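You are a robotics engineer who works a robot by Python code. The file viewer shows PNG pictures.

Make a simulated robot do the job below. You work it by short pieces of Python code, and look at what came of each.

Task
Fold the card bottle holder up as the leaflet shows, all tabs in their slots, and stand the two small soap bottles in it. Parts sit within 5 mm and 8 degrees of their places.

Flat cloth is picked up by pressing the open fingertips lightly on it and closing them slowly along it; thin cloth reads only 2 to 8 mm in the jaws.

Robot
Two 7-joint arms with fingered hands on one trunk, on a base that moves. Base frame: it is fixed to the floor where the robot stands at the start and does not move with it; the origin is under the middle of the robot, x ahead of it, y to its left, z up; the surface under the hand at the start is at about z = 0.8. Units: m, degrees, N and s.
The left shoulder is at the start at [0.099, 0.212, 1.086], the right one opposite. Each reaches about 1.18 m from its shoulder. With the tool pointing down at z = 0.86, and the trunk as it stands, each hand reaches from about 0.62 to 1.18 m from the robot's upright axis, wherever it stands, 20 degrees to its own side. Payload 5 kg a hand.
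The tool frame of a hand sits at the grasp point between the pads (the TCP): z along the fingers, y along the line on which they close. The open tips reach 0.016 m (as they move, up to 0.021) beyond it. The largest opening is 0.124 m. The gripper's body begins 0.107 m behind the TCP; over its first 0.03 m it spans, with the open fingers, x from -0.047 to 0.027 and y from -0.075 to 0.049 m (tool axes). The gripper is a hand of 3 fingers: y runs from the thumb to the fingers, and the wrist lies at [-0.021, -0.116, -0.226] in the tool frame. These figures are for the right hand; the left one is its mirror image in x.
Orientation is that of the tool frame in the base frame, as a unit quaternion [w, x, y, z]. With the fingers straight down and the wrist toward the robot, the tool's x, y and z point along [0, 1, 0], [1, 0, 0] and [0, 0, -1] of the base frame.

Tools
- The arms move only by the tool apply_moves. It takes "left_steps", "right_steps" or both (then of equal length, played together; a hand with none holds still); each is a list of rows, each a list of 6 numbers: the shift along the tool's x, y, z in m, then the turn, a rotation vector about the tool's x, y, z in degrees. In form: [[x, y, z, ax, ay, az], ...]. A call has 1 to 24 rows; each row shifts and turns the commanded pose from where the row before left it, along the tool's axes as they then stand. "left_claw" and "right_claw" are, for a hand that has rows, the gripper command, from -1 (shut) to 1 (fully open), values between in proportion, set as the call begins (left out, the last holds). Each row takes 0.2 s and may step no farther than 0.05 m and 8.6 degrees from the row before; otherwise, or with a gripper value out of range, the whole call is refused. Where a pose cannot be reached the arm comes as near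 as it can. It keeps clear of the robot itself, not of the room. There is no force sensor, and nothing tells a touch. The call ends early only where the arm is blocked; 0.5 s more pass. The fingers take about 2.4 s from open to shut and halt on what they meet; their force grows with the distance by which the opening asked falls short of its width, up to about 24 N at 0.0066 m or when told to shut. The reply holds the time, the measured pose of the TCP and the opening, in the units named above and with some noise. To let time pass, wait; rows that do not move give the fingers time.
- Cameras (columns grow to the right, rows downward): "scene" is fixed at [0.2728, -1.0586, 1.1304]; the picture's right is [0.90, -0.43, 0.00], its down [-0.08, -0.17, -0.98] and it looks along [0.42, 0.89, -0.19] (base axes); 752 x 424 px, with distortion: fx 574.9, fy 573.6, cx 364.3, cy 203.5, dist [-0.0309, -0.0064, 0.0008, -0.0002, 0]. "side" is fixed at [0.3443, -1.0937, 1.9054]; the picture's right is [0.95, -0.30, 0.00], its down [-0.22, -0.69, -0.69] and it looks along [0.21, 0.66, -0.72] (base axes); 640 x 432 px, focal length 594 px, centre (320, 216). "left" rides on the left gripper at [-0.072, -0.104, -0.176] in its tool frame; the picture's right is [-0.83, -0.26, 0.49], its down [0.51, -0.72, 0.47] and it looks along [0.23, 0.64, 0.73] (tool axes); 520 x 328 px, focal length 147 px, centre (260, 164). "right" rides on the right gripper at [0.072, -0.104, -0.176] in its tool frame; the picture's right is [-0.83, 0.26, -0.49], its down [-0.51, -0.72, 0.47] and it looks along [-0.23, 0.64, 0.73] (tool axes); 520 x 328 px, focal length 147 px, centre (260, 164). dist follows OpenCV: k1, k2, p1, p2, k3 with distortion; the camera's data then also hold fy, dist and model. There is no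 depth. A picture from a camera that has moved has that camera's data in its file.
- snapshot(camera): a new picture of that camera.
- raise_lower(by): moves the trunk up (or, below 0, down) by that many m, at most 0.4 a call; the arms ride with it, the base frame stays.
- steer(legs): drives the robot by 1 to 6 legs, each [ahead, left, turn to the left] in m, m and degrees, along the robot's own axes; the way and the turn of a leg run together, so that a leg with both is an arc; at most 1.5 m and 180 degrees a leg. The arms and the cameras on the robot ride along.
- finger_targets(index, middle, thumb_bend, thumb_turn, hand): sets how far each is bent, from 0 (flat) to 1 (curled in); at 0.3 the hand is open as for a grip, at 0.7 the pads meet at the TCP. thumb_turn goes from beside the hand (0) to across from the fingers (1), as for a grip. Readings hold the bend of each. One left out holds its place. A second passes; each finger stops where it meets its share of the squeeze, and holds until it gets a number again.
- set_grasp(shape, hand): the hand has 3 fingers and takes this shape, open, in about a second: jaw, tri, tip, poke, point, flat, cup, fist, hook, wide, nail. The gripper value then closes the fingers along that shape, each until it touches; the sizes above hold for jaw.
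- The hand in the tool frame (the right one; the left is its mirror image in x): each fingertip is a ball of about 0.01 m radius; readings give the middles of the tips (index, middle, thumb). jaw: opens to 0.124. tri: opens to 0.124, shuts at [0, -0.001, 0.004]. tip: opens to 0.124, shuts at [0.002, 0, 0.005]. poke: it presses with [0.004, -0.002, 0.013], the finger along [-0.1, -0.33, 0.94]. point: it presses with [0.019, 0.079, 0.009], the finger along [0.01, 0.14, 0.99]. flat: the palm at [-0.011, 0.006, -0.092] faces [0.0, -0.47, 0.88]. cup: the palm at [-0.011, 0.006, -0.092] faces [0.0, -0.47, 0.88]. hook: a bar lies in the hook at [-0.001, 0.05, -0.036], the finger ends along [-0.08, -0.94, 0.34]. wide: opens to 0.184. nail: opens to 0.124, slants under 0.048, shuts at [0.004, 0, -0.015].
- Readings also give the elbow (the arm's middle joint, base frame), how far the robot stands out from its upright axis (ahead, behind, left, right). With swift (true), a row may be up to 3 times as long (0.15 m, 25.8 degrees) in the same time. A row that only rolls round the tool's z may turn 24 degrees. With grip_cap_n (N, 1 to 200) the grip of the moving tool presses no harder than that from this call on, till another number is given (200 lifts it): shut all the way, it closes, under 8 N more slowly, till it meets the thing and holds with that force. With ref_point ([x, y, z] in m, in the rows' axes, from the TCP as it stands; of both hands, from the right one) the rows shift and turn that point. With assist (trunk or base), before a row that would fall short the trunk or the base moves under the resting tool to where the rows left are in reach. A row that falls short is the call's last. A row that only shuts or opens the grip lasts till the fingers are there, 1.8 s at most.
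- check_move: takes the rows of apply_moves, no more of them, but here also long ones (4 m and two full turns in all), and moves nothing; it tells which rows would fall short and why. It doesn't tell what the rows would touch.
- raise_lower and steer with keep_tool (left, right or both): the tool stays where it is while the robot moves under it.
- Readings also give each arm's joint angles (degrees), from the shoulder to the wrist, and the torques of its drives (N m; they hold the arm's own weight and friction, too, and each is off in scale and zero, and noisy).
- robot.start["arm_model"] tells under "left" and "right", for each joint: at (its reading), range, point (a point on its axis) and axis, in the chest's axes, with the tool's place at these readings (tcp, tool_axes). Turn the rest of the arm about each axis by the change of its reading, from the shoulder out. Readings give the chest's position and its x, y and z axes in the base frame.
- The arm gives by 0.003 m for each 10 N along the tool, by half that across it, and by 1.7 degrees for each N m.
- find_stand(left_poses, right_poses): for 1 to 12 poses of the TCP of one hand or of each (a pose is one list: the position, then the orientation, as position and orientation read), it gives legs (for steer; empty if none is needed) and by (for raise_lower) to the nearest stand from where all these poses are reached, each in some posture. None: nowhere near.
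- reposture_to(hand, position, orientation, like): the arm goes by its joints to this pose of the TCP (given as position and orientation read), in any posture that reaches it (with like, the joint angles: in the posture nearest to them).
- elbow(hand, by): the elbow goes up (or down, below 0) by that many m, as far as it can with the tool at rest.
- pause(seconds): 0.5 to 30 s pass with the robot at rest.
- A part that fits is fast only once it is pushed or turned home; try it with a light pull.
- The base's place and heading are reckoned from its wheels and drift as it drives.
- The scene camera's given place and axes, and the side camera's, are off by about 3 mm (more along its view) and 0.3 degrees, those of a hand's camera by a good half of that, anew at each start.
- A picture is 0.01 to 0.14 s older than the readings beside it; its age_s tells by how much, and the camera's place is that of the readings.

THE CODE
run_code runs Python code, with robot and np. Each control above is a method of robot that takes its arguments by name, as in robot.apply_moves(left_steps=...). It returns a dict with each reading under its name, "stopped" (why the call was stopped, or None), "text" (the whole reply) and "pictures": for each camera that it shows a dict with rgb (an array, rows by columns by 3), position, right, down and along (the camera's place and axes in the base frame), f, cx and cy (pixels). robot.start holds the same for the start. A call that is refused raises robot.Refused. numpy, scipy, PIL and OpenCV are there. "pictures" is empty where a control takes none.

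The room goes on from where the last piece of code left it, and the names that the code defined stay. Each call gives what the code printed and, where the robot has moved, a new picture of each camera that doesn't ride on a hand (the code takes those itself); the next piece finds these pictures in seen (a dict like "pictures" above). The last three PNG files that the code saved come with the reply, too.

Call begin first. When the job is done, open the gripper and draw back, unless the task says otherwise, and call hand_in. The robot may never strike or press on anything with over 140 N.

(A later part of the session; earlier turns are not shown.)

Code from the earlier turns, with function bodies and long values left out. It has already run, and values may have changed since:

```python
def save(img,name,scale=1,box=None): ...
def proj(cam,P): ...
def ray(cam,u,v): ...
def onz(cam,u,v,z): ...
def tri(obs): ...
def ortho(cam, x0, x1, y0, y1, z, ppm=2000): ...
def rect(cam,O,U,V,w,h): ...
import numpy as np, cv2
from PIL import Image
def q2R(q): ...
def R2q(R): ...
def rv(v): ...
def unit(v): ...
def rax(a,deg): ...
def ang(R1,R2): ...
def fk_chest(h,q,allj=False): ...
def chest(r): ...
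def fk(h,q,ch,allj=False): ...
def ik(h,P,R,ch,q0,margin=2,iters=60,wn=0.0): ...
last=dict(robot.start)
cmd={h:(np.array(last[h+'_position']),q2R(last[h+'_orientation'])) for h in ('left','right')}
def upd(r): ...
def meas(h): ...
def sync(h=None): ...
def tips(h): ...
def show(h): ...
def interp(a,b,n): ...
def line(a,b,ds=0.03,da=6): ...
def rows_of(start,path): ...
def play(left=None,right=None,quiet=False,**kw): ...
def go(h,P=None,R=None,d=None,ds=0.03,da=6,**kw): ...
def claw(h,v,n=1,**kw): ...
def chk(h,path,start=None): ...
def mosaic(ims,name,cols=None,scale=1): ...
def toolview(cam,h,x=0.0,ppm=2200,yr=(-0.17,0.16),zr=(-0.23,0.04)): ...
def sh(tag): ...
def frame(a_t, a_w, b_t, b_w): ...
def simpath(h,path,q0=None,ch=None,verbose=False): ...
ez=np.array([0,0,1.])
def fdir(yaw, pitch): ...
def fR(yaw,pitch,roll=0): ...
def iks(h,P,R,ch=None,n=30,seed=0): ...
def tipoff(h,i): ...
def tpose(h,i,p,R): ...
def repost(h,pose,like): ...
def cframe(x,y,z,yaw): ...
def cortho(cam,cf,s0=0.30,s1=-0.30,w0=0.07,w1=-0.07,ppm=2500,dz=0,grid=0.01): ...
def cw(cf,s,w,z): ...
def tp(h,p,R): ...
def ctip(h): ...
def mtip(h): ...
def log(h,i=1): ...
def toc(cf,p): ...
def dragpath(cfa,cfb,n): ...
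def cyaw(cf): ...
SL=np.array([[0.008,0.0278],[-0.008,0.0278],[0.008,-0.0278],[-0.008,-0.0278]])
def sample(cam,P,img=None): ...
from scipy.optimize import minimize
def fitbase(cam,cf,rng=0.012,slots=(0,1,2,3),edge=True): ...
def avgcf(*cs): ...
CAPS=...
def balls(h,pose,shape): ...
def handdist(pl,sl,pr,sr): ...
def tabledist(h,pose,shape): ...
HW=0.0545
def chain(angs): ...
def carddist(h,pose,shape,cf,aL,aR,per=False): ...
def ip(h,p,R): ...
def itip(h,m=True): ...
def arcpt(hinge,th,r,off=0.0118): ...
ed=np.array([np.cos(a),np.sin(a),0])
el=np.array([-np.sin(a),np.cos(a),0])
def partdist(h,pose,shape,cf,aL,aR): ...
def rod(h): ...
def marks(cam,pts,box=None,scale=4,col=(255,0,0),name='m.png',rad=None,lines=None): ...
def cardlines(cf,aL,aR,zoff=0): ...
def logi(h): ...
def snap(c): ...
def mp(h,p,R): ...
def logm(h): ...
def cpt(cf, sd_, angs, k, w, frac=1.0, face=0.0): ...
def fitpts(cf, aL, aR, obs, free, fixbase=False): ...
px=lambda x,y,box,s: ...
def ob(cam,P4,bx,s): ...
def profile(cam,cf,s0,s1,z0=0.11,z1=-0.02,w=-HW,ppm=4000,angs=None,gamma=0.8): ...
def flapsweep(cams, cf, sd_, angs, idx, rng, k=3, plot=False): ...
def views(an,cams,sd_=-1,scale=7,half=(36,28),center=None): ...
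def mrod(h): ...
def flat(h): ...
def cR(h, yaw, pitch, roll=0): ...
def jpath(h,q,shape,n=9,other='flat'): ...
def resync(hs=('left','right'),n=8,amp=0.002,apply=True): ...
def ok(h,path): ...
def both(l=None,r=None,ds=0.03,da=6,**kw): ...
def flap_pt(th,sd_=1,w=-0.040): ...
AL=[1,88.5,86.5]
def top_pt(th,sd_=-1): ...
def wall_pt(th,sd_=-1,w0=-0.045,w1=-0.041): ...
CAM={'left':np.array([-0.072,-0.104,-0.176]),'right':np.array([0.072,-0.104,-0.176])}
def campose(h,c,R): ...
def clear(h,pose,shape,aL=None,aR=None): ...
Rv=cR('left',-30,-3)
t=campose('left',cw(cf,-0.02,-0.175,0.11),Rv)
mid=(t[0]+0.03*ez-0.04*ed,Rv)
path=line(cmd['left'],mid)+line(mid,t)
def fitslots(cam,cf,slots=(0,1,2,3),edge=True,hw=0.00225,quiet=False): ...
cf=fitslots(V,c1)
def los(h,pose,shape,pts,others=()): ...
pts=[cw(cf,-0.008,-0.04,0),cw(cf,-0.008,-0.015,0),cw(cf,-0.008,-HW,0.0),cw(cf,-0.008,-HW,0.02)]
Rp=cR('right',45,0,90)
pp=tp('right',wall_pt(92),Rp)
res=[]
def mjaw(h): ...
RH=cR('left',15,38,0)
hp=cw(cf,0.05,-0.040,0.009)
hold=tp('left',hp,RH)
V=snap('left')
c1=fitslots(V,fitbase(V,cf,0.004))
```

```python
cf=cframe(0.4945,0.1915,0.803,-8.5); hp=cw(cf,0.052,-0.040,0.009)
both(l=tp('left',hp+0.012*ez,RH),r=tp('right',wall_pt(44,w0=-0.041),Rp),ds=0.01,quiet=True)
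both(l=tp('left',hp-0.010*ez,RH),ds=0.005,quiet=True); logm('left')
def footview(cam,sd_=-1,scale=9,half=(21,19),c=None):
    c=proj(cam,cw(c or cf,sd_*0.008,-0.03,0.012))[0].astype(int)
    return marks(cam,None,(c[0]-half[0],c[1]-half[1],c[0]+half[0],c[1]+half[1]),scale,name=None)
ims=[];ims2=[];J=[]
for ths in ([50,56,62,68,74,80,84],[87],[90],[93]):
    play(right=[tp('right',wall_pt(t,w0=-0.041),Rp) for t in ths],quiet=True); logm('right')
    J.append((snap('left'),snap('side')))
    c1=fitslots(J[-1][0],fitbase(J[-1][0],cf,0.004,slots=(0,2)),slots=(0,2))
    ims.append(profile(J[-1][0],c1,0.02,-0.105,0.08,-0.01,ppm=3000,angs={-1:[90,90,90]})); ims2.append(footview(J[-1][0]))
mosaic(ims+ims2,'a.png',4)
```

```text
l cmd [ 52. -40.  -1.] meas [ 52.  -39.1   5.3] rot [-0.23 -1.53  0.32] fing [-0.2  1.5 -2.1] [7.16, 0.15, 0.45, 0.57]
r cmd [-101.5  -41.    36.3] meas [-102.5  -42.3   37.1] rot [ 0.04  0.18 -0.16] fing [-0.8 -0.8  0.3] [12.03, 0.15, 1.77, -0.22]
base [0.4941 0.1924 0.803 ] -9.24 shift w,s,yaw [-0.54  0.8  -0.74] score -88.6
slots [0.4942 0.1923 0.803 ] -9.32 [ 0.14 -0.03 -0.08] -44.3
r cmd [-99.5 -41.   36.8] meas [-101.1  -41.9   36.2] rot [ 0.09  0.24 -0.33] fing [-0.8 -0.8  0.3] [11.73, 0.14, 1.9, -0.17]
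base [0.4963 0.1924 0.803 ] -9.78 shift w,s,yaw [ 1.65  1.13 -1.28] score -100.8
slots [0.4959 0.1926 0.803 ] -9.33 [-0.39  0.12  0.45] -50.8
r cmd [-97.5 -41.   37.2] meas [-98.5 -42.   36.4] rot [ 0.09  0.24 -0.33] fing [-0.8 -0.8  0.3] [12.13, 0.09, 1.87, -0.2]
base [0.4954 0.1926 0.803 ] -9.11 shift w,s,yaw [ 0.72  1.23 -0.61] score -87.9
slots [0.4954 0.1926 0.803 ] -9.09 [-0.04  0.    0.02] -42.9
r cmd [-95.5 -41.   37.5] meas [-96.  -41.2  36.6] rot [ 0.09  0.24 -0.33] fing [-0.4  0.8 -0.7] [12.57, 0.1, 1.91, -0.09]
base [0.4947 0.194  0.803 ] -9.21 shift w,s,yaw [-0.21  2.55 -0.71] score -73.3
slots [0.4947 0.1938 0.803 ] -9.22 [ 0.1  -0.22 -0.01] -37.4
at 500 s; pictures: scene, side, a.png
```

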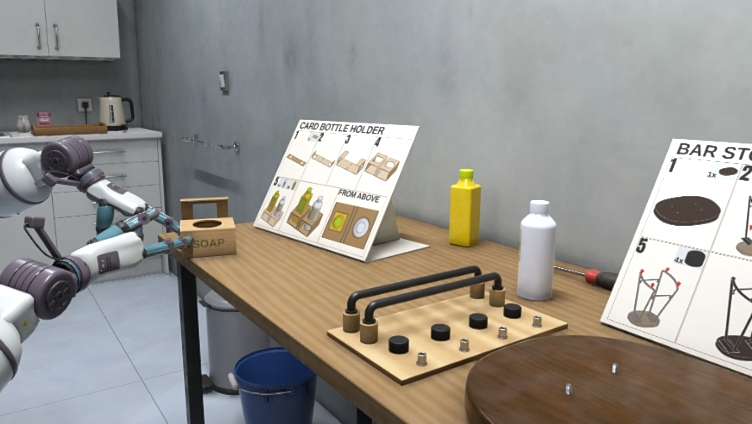

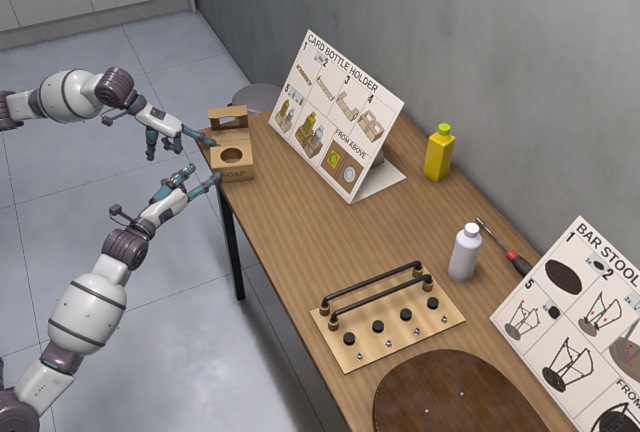

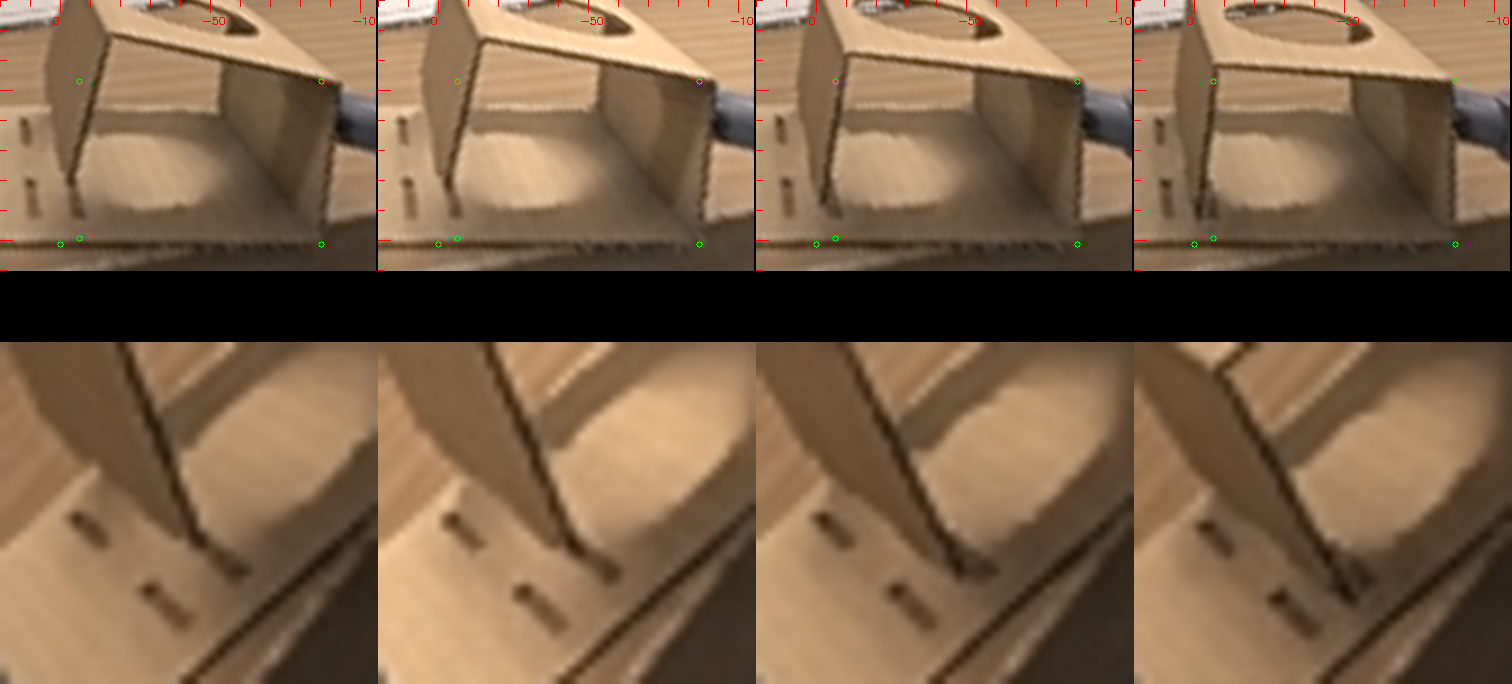

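```python
cf=cframe(0.4947,0.1930,0.803,-9.0)
def wall2(th,sd_=-1,w=-0.041):
    r=0.049-0.00008*(th-60); o=arcpt(chain([0,0,0])[0],th,r,0.0105)
    return cw(cf,sd_*o[0],w,o[1])
play(right=[tp('right',wall_pt(t,w0=-0.041),Rp) for t in (85,77,69,61,53,47)]+[tp('right',wall2(t),Rp) for t in (47,)],quiet=True)
both(l=(cmd['left'][0]-0.004*ez,RH),quiet=True); logm('left')
ims=[];ims2=[];J=[]
def look(c=None):
    V=snap('left'); J.append((V,snap('side')))
    ims.append(profile(V,c or cf,0.05,-0.105,0.08,-0.01,ppm=2500,angs={-1:[90,90,90]})); ims2.append(footview(V))
for ths in ([54,61,68,75,82,88,94,100],[104,108],[112,116]):
    play(right=[tp('right',wall2(t),Rp) for t in ths],quiet=True); logm('right'); look()
logm('left')
mosaic(ims+ims2,'a.png',3)
```

```text
l cmd [ 50.1 -40.4  -5. ] meas [ 51.8 -40.3   3.8] rot [-0.24 -2.18  0.32] fing [-1.3  1.6 -1.5] [6.02, 0.2, -0.02, 0.33]
r cmd [-89.4 -41.   45.4] meas [-91.  -41.7  44.9] rot [ 0.05  0.06 -0.51] fing [-0.6  0.8 -1.9] [12.77, 0.08, 1.9, -0.13]
r cmd [-83.  -41.   44.7] meas [-86.3 -40.9  44.3] rot [ 0.05  0.06 -0.74] fing [-0.7  0.  -1.8] [11.68, 0.19, 1.9, -0.15]
r cmd [-76.9 -41.   43.1] meas [-82.5 -41.2  43.4] rot [ 0.06 -0.05 -1.31] fing [ 0.   1.9 -3.7] [12.45, 0.47, 1.57, -0.03]
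l cmd [ 50.1 -40.4  -5. ] meas [ 52.8 -39.4   4.9] rot [-0.24 -2.02  0.73] fing [-0.4  1.8 -3.5] [7.65, 1.05, -0.6, 0.25]
at 506 s; pictures: scene, side, a.png
```

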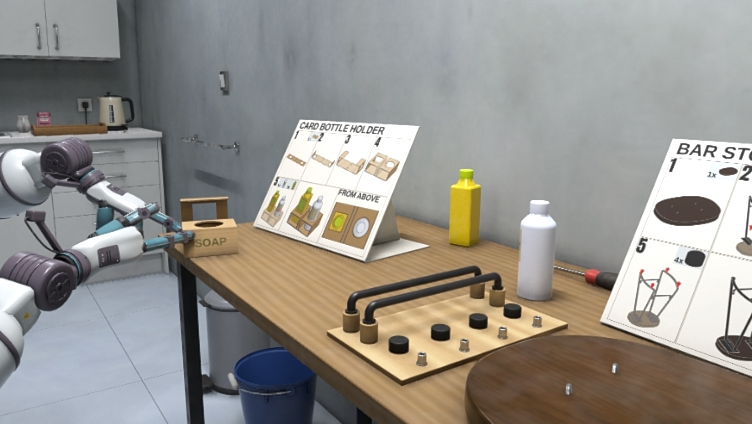

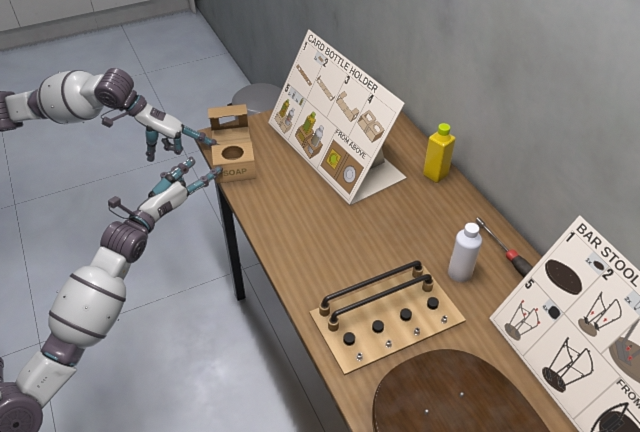

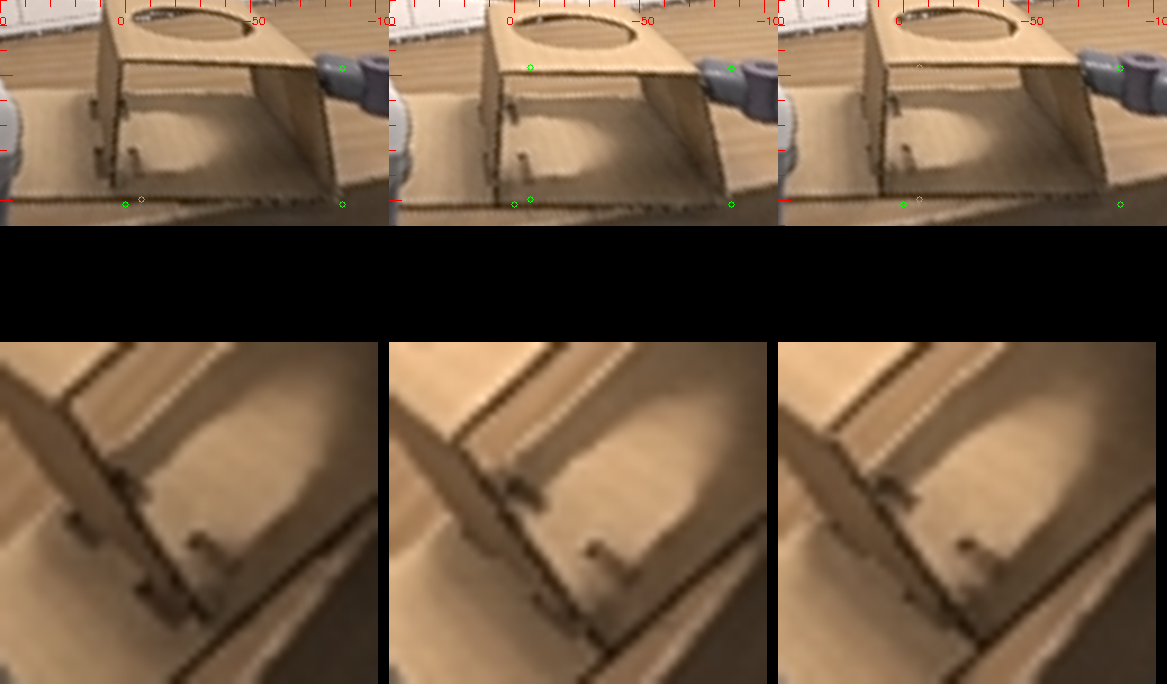

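```python
ims=[];ims2=[]
for ths in ([112,108,104],[99,94],[88,82,75]):
    play(right=[tp('right',wall2(t),Rp) for t in ths],quiet=True); logm('right'); look()
mosaic(ims+ims2,'a.png',3)
```

```text
r cmd [-86.2 -41.   45.2] meas [-86.5 -41.7  44. ] rot [ 0.06 -0.05 -0.16] fing [-0.4 -0.3 -1.1] [12.4, 0.15, 1.75, -0.28]
r cmd [-94.2 -41.   45.4] meas [-95.1 -40.5  45.5] rot [ 0.05  0.06 -0.05] fing [ 0.5 -0.4  0.5] [11.42, 0.02, 1.73, -0.16]
r cmd [-109.5  -41.    42. ] meas [-109.   -40.5   41.1] rot [ 0.05  0.06 -0.05] fing [ 0.5 -0.4  0.5] [11.02, 0.05, 1.96, -0.09]
at 510 s; pictures: scene, side, a.png
```

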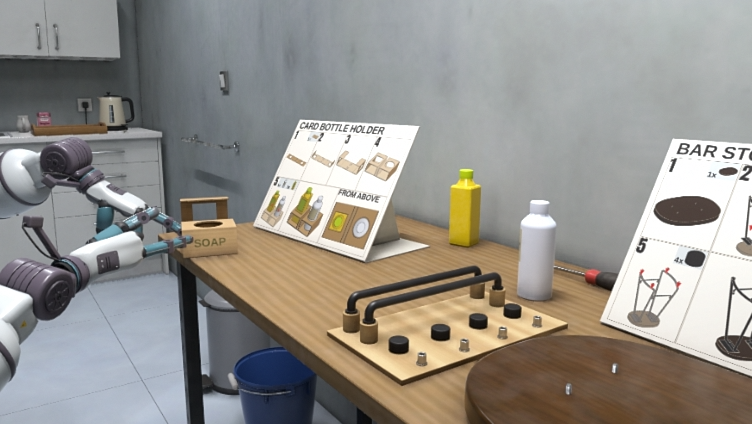

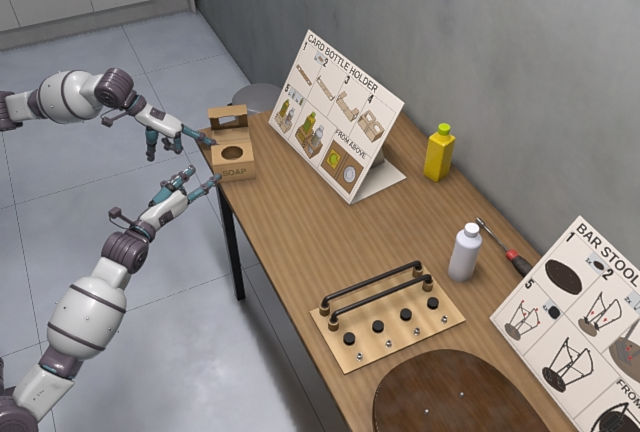

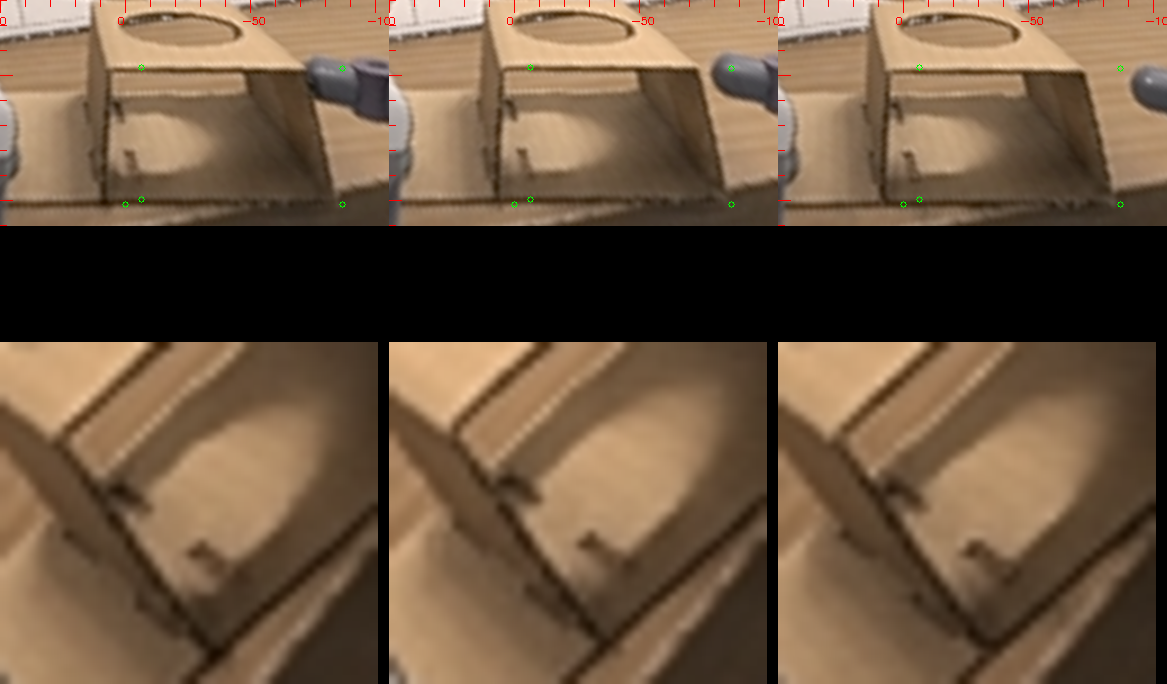

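```python
both(l=(cmd['left'][0]+0.03*ez,RH),r=(cmd['right'][0]-0.02*el-0.03*ed,Rp),ds=0.006,quiet=True)
V=snap('left'); c1=fitslots(V,fitbase(V,cf,0.004,slots=(1,3)),slots=(1,3))
AR=[104,76,89]
for yh,ph,yp in ((45,35,40),(50,35,35),(55,40,35),(45,45,45)):
    RH2=cR('left',yh,ph,0); Rq=cR('right',yp,0,90)
    hold=tp('left',cw(cf,0.023,-0.040,0.009),RH2); lift=tp('right',cw(cf,-0.007,-0.04,0.040),Rq); l2=(lift[0]+0.03*ez,Rq)
    print(yh,ph,yp,handdist(hold,'mjaw',lift,'mrod'),handdist(hold,'mjaw',l2,'mrod'),partdist('left',hold,'mjaw',cf,AL,AR),carddist('left',hold,'mjaw',cf,AL,AR),carddist('right',lift,'mrod',cf,AL,AR))
save(V,'l.png',4,(180,30,380,180))
```

```text
base [0.4926 0.1981 0.803 ] -7.2 shift w,s,yaw [-2.87  4.76  1.8 ] score -64.3
slots [0.4922 0.1978 0.803 ] -7.64 [-0.33 -0.44 -0.45] -32.9
45 35 40 (22.1, 'middle', 'middle') (44.5, 'middle', 'middle') [('middle', (-1.5, 1.5)), ('i1', (61.4, 29.0)), ('i2', (61.4, 29.0)), ('palmA', (35.7, 64.5))] [(-1.5, 'L0', 'middle'), (3.6, 'R3', 'middle'), (13.3, 'R0', 'middle')] [(-0.6, 'R2', 'middle'), (1.9, 'R3', 'middle'), (29.4, 'R0', 'middle')]
50 35 35 (22.1, 'middle', 'middle') (44.9, 'middle', 'middle') [('middle', (-1.5, 1.5)), ('i1', (56.7, 23.4)), ('i2', (56.7, 23.4)), ('palmA', (28.8, 63.7))] [(-1.5, 'L0', 'middle'), (3.6, 'R3', 'middle'), (13.3, 'R0', 'middle')] [(-0.6, 'R2', 'middle'), (1.9, 'R3', 'middle'), (29.4, 'R0', 'middle')]
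55 40 35 (22.1, 'middle', 'middle') (43.6, 'middle', 'middle') [('middle', (-1.5, 1.5)), ('palmA', (17.9, 72.3)), ('i1', (47.7, 24.4)), ('i2', (53.7, 24.4))] [(-1.5, 'L0', 'middle'), (3.6, 'R3', 'middle'), (13.3, 'R0', 'middle')] [(-0.6, 'R2', 'middle'), (1.9, 'R3', 'middle'), (29.4, 'R0', 'middle')]
45 45 45 (21.6, 'middle', 'middle') (40.6, 'middle', 'middle') [('middle', (-1.5, 1.5)), ('palmA', (27.3, 80.5)), ('i1', (56.3, 38.9)), ('i2', (65.4, 38.9))] [(-1.5, 'L0', 'middle'), (3.6, 'R3', 'middle'), (13.3, 'R0', 'middle')] [(-0.6, 'R2', 'middle'), (1.9, 'R3', 'middle'), (26.2, 'R1', 'middle')]
at 512 s; pictures: scene, side, l.png
```

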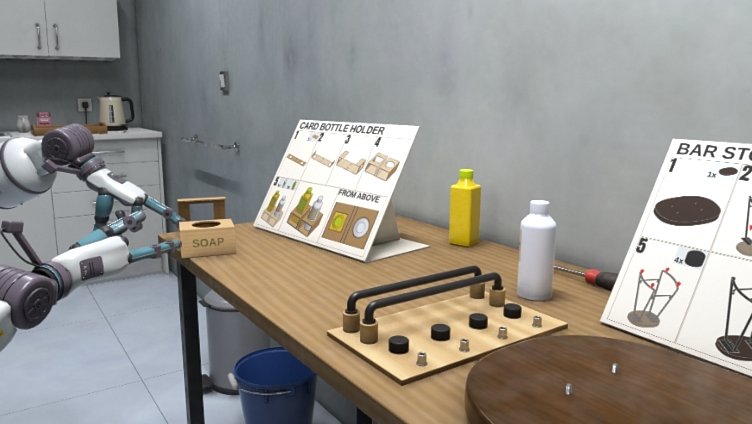

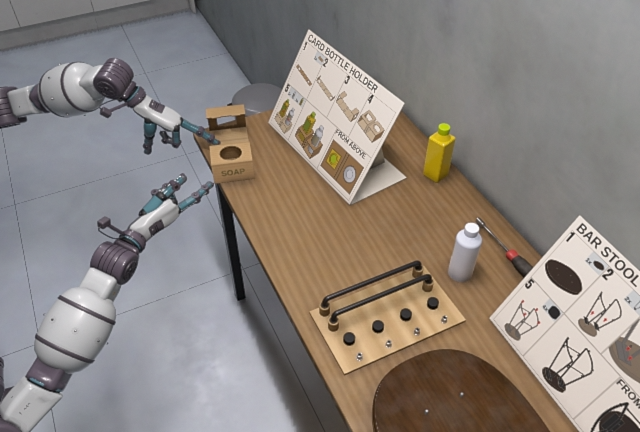

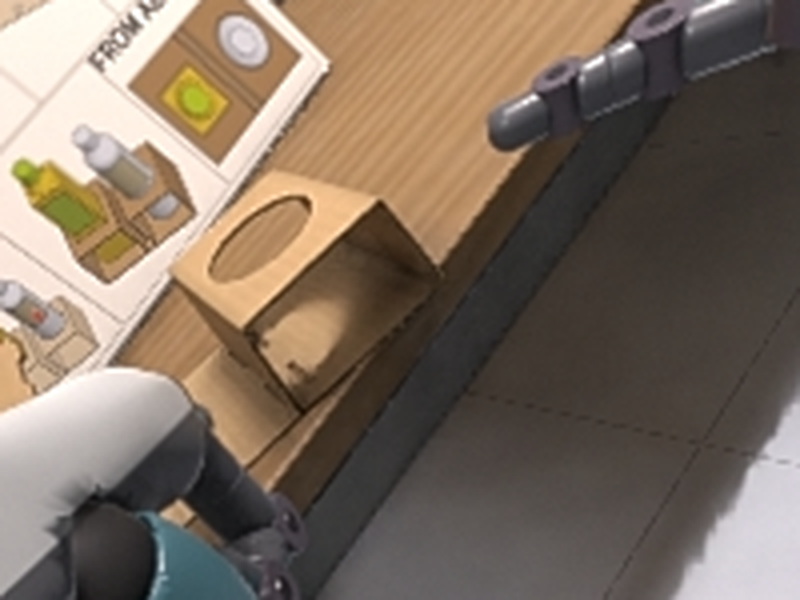

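```python
cf=cframe(0.4930,0.1965,0.803,-8.4)
RH=cR('left',45,35,0); Rq=cR('right',38,0,90)
hp=cw(cf,0.025,-0.040,0.009)
both(l=tp('left',hp+0.025*ez-0.02*ed+0.02*el,RH),r=tp('right',cw(cf,-0.10,-0.11,0.03),Rq),ds=0.02,quiet=True)
both(r=tp('right',cw(cf,-0.04,-0.085,0.03),Rq),ds=0.02,quiet=True)
resync(n=6)
both(l=tp('left',hp+0.01*ez,RH),ds=0.01,quiet=True)
both(r=tp('right',cw(cf,-0.009,-0.040,0.033),Rq),ds=0.01,quiet=True); logm('right')
K=(snap('left'),snap('side'),snap('scene'))
mosaic([marks(K[0],[mtip('right')],(200,50,330,160),4,name=None,rad=0.0095,lines=cardlines(cf,AL,AR))]+views(AR,K[1:],half=(44,37),scale=6,center=cw(cf,0.0,-0.02,0.03)),'a.png',3)
```

```text
left mean [-0.27  0.13 -0.03 -0.06 -0.15  0.03] sd [0.39 0.69 0.51 0.07 0.04 0.08]
right mean [-0.64  0.36 -1.82 -0.1   0.09 -0.05] sd [0.62 0.78 0.42 0.06 0.08 0.13]
r cmd [ -9. -40.  33.] meas [ -7.5 -40.3  32.2] rot [-0.18  0.16  0.21] fing [ 0.5 -0.4  0.5] [13.64, 0.03, 1.73, -0.21]
at 522 s; pictures: scene, side, a.png
```

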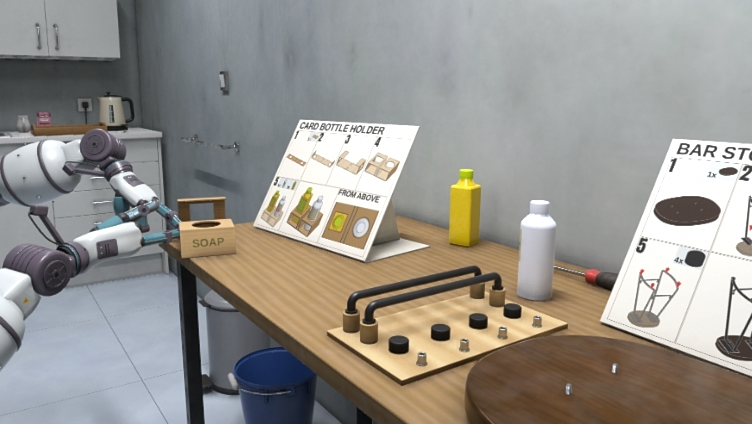

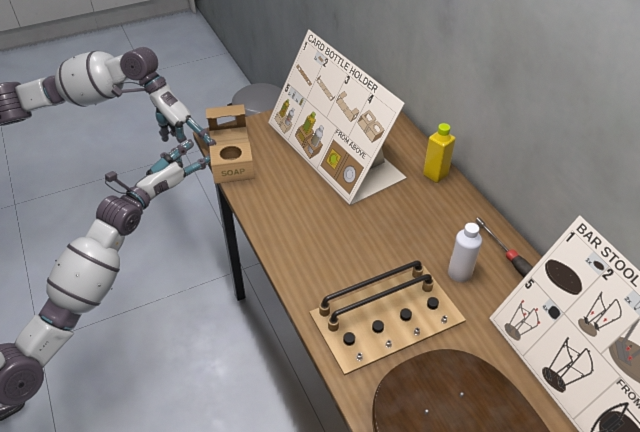

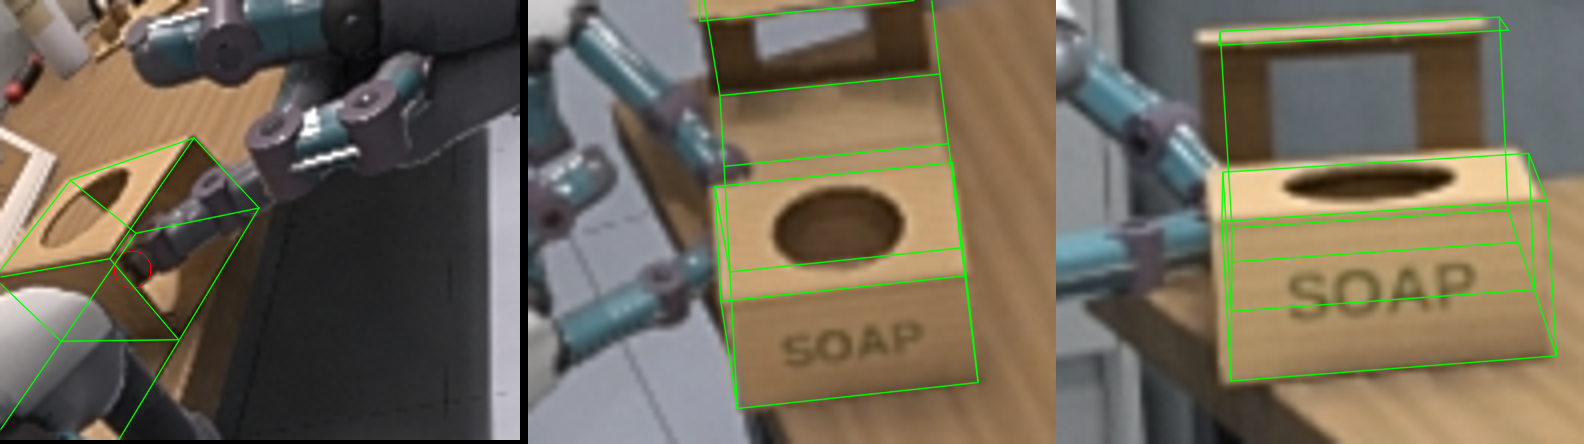

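```python
import inspect
sc=snap('scene'); sd=snap('side'); lc=snap('left'); rc=snap('right')
logm('left'); logm('right')
def crop(cam,p,half,scale):
    c=proj(cam,p)[0].astype(int)
    im=Image.fromarray(cam['rgb'].astype(np.uint8)).crop((c[0]-half[0],c[1]-half[1],c[0]+half[0],c[1]+half[1]))
    return np.array(im.resize((int(im.width*scale),int(im.height*scale)),Image.LANCZOS))
mosaic([crop(sc,cw(cf,0,0,0.03),(110,70),4),crop(sd,cw(cf,0,0,0.03),(110,70),4)],'a.png',cols=2)
mosaic([lc['rgb'],rc['rgb']],'b.png',cols=2,scale=1.8)
save(sd,'c.png',1.5)
```

```text
l cmd [ 25. -40.  19.] meas [ 27.1 -40.   18.9] rot [-0.03 -0.14  0.16] fing [-0.4 -0.8  0.3] [9.41, 0.98, 1.25, 0.44]
r cmd [ -9. -40.  33.] meas [ -7.5 -40.3  32.2] rot [-0.18  0.16  0.21] fing [ 0.5 -0.4  0.5] [13.64, 0.03, 1.73, -0.21]
at 522 s; pictures: a.png, b.png, c.png
```

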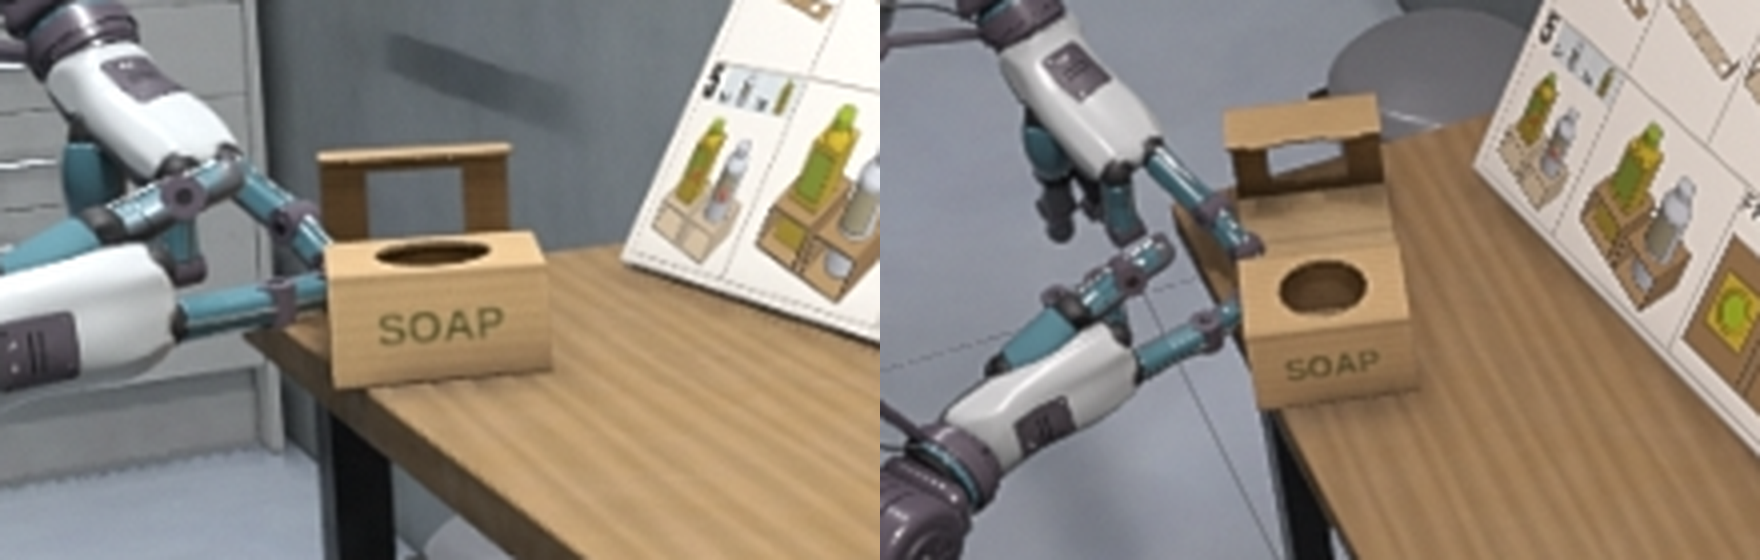

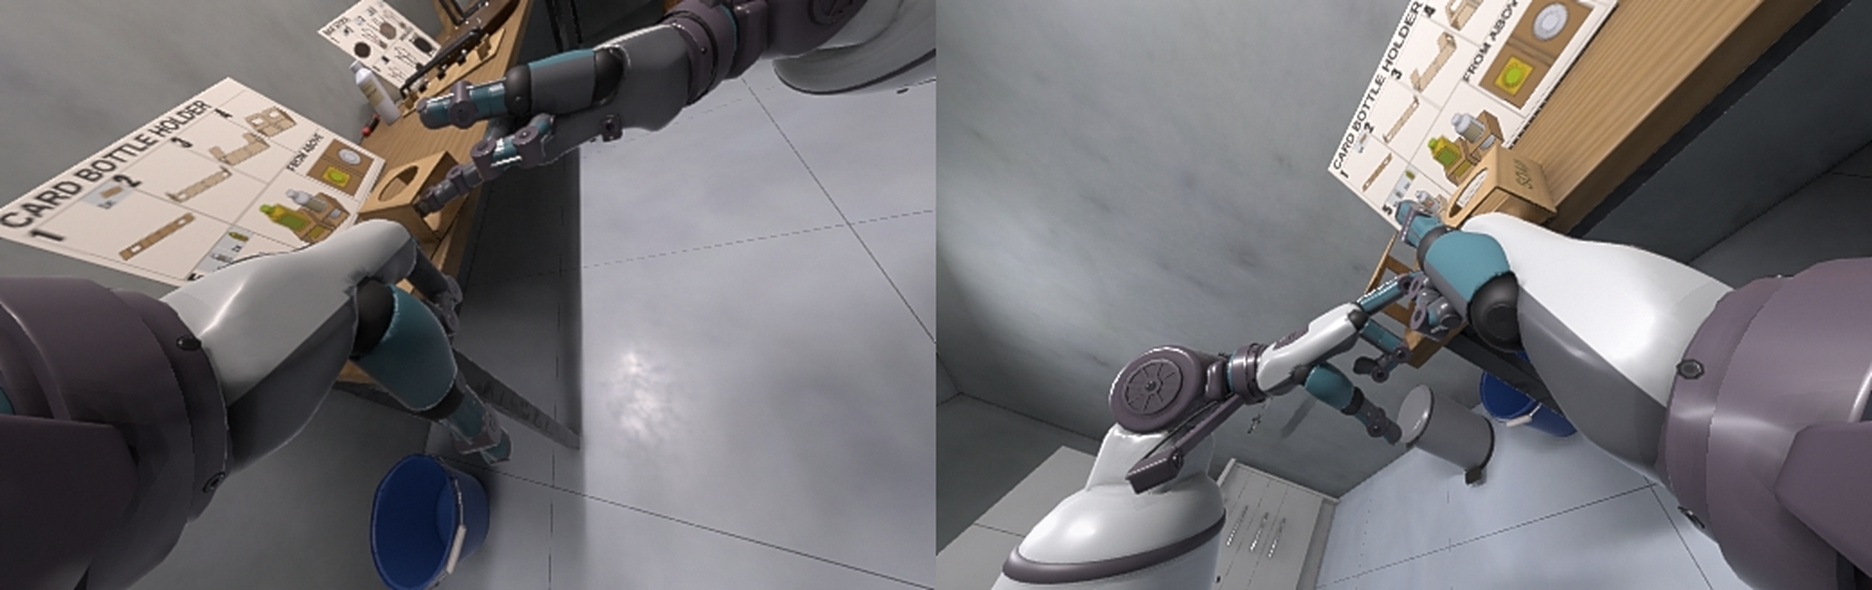

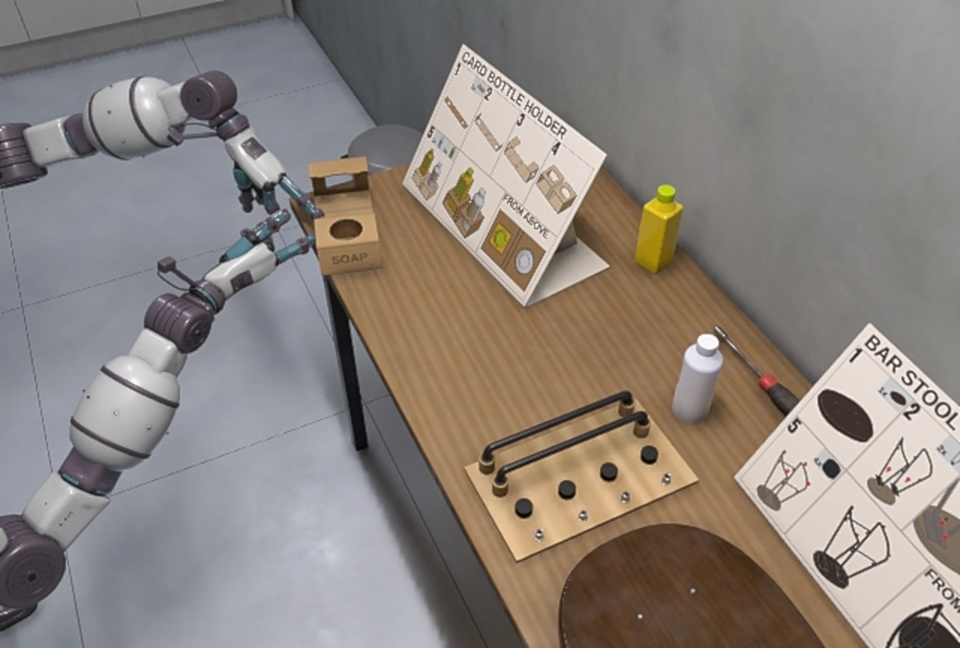

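```python
resync(n=6)
RH=cmd['left'][1]; Rq=cmd['right'][1]
hp=cw(cf,0.025,-0.040,0.009)
both(l=tp('left',hp+0.004*ez,RH),r=tp('right',cw(cf,-0.009,-0.040,0.036),Rq),quiet=True)
for dz in (0,-0.004,-0.008,-0.012):
    play(left=[tp('left',hp+dz*ez,RH)],quiet=True); logm('left')
ims=[]
for z in (0.040,0.043,0.046,0.049):
    play(right=[tp('right',cw(cf,-0.009,-0.040,z),Rq)],quiet=True); logm('right'); logm('left')
    sc=snap('scene'); sd=snap('side')
    ims+= [crop(sc,cw(cf,0,0,0.03),(70,55),3),crop(sd,cw(cf,0,0,0.03),(70,55),3)]
mosaic(ims,'a.png',cols=4)
```

```text
left mean [ 0.53  0.75  0.17 -0.13 -0.05  0.  ] sd [0.73 0.63 0.75 0.05 0.04 0.12]
right mean [ 1.11  0.6   1.98 -0.08  0.07 -0.03] sd [0.66 0.49 0.43 0.05 0.05 0.19]
l cmd [ 25. -40.   9.] meas [ 23.9 -41.8   9.6] rot [ 0.09 -0.08  0.05] fing [-0.4 -0.8  0.3] [9.74, 1.04, 1.25, 0.49]
l cmd [ 25. -40.   5.] meas [ 24.8 -42.3   6.4] rot [-0.22 -0.49  0.06] fing [ 0.3  1.1 -2.1] [9.3, 0.67, 0.89, 0.32]
l cmd [ 25. -40.   1.] meas [ 24.9 -43.7   4.9] rot [-0.58 -1.05  0.06] fing [ 0.5  2.7 -2. ] [9.2, 0.71, 0.99, 0.5]
l cmd [ 25. -40.  -3.] meas [ 24.2 -41.1  -0.6] rot [-0.07 -0.28  0.06] fing [-0.3  6.8 -7.4] [8.71, 0.49, 0.31, 0.28]
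r cmd [ -9. -40.  40.] meas [ -8.7 -40.1  38.8] rot [ 0.14 -0.    0.13] fing [ 0.5 -0.4  0.5] [12.8, 0.0, 1.86, -0.21]
l cmd [ 25. -40.  -3.] meas [ 23.9 -41.4   4.2] rot [-0.83 -1.31  0.06] fing [ 0.   1.5 -1.3] [8.62, -0.21, 0.29, 0.37]
r cmd [ -9. -40.  43.] meas [-10.5 -40.2  40.7] rot [0.14 0.11 0.12] fing [-0.3 -1.   0.6] [13.55, -0.06, 1.96, -0.27]
l cmd [ 25. -40.  -3.] meas [ 23.2 -41.1   4.2] rot [-0.68 -1.37 -0.04] fing [ 0.   1.5 -1.3] [7.1, 0.02, 0.16, 0.32]
r cmd [ -9. -40.  46.] meas [ -9.1 -39.9  43.9] rot [0.2  0.06 0.06] fing [ 0.4 -0.1  0.1] [13.44, -0.04, 1.9, -0.21]
l cmd [ 25. -40.  -3.] meas [ 22.1 -42.2   7.2] rot [-0.88 -1.47 -0.04] fing [-0.6  0.5 -0.5] [6.89, -0.35, -0.3, 0.43]
r cmd [ -9. -40.  49.] meas [ -9.1 -40.4  48.3] rot [0.2  0.06 0.06] fing [-0.2 -0.7 -0.4] [12.42, 0.09, 1.97, -0.27]
l cmd [ 25. -40.  -3.] meas [ 24.3 -40.8   4.1] rot [-0.68 -1.11 -0.05] fing [ 0.3  1.8 -2.2] [7.97, -0.26, -0.09, 0.58]
at 533 s; pictures: scene, side, a.png
```

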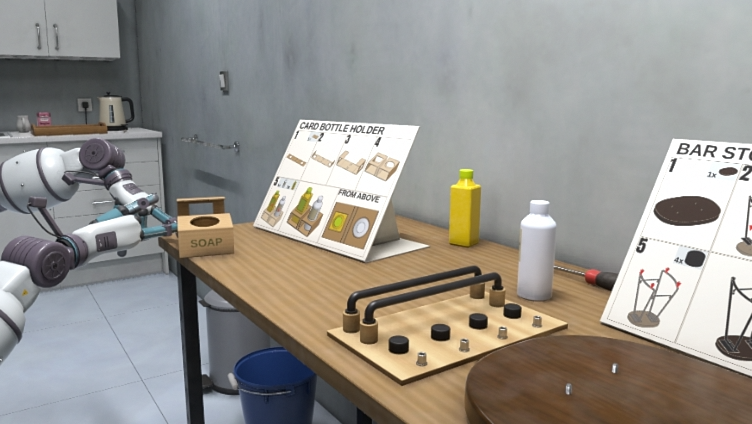

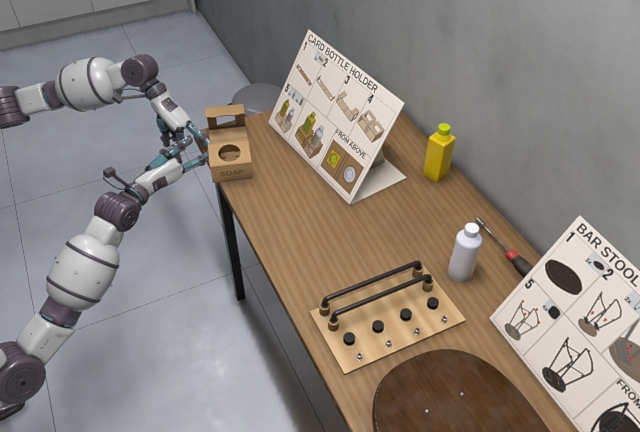

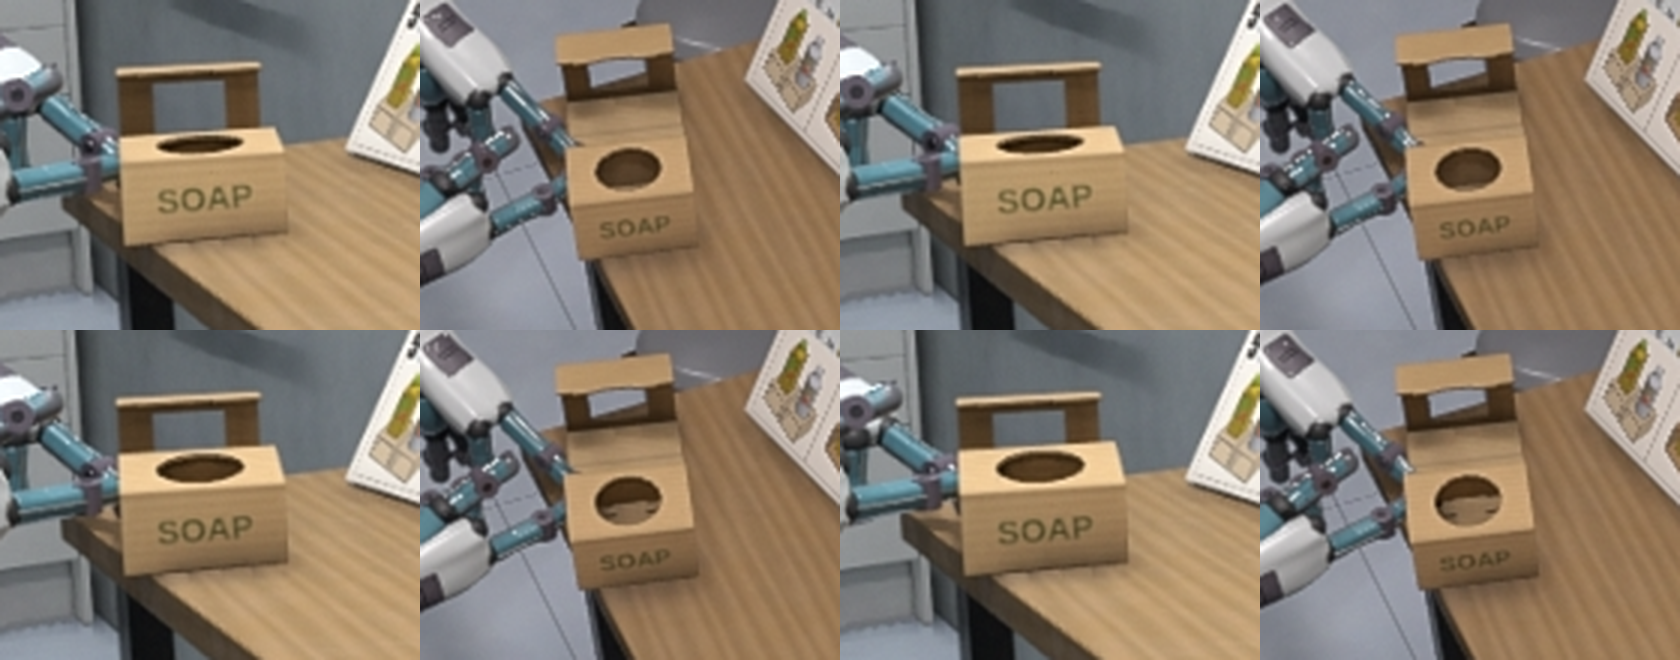

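```python
play(left=[tp('left',hp-0.007*ez,RH)],quiet=True); logm('left')
sc=snap('scene'); sd=snap('side'); lc=snap('left'); rc=snap('right')
mosaic([crop(sc,cw(cf,0,0,0.03),(70,55),6),crop(sd,cw(cf,0,0,0.03),(70,55),6),crop(lc,cw(cf,0,-0.04,0.03),(70,55),6),crop(rc,cw(cf,0,-0.04,0.03),(70,55),6)],'a.png',cols=2)
print(chain([90,90,90]),chain([104,76,89]),chain([90,87,88.6]))
```

```text
l cmd [ 25. -40.   2.] meas [ 23.2 -40.8   9.4] rot [-0.73 -1.26 -0.04] fing [ 0.7 -2.6  2.5] [8.16, -0.31, -0.42, 0.52]
[[ 0.087  -0.0015]
 [ 0.087   0.053 ]
 [ 0.0065  0.053 ]
 [ 0.0065  0.0005]] [[ 0.087  -0.0015]
 [ 0.0738  0.0514]
 [-0.0067  0.0514]
 [-0.0076 -0.0011]] [[ 0.087  -0.0015]
 [ 0.087   0.053 ]
 [ 0.0066  0.0572]
 [ 0.0026  0.0049]]
at 534 s; pictures: scene, side, a.png
```

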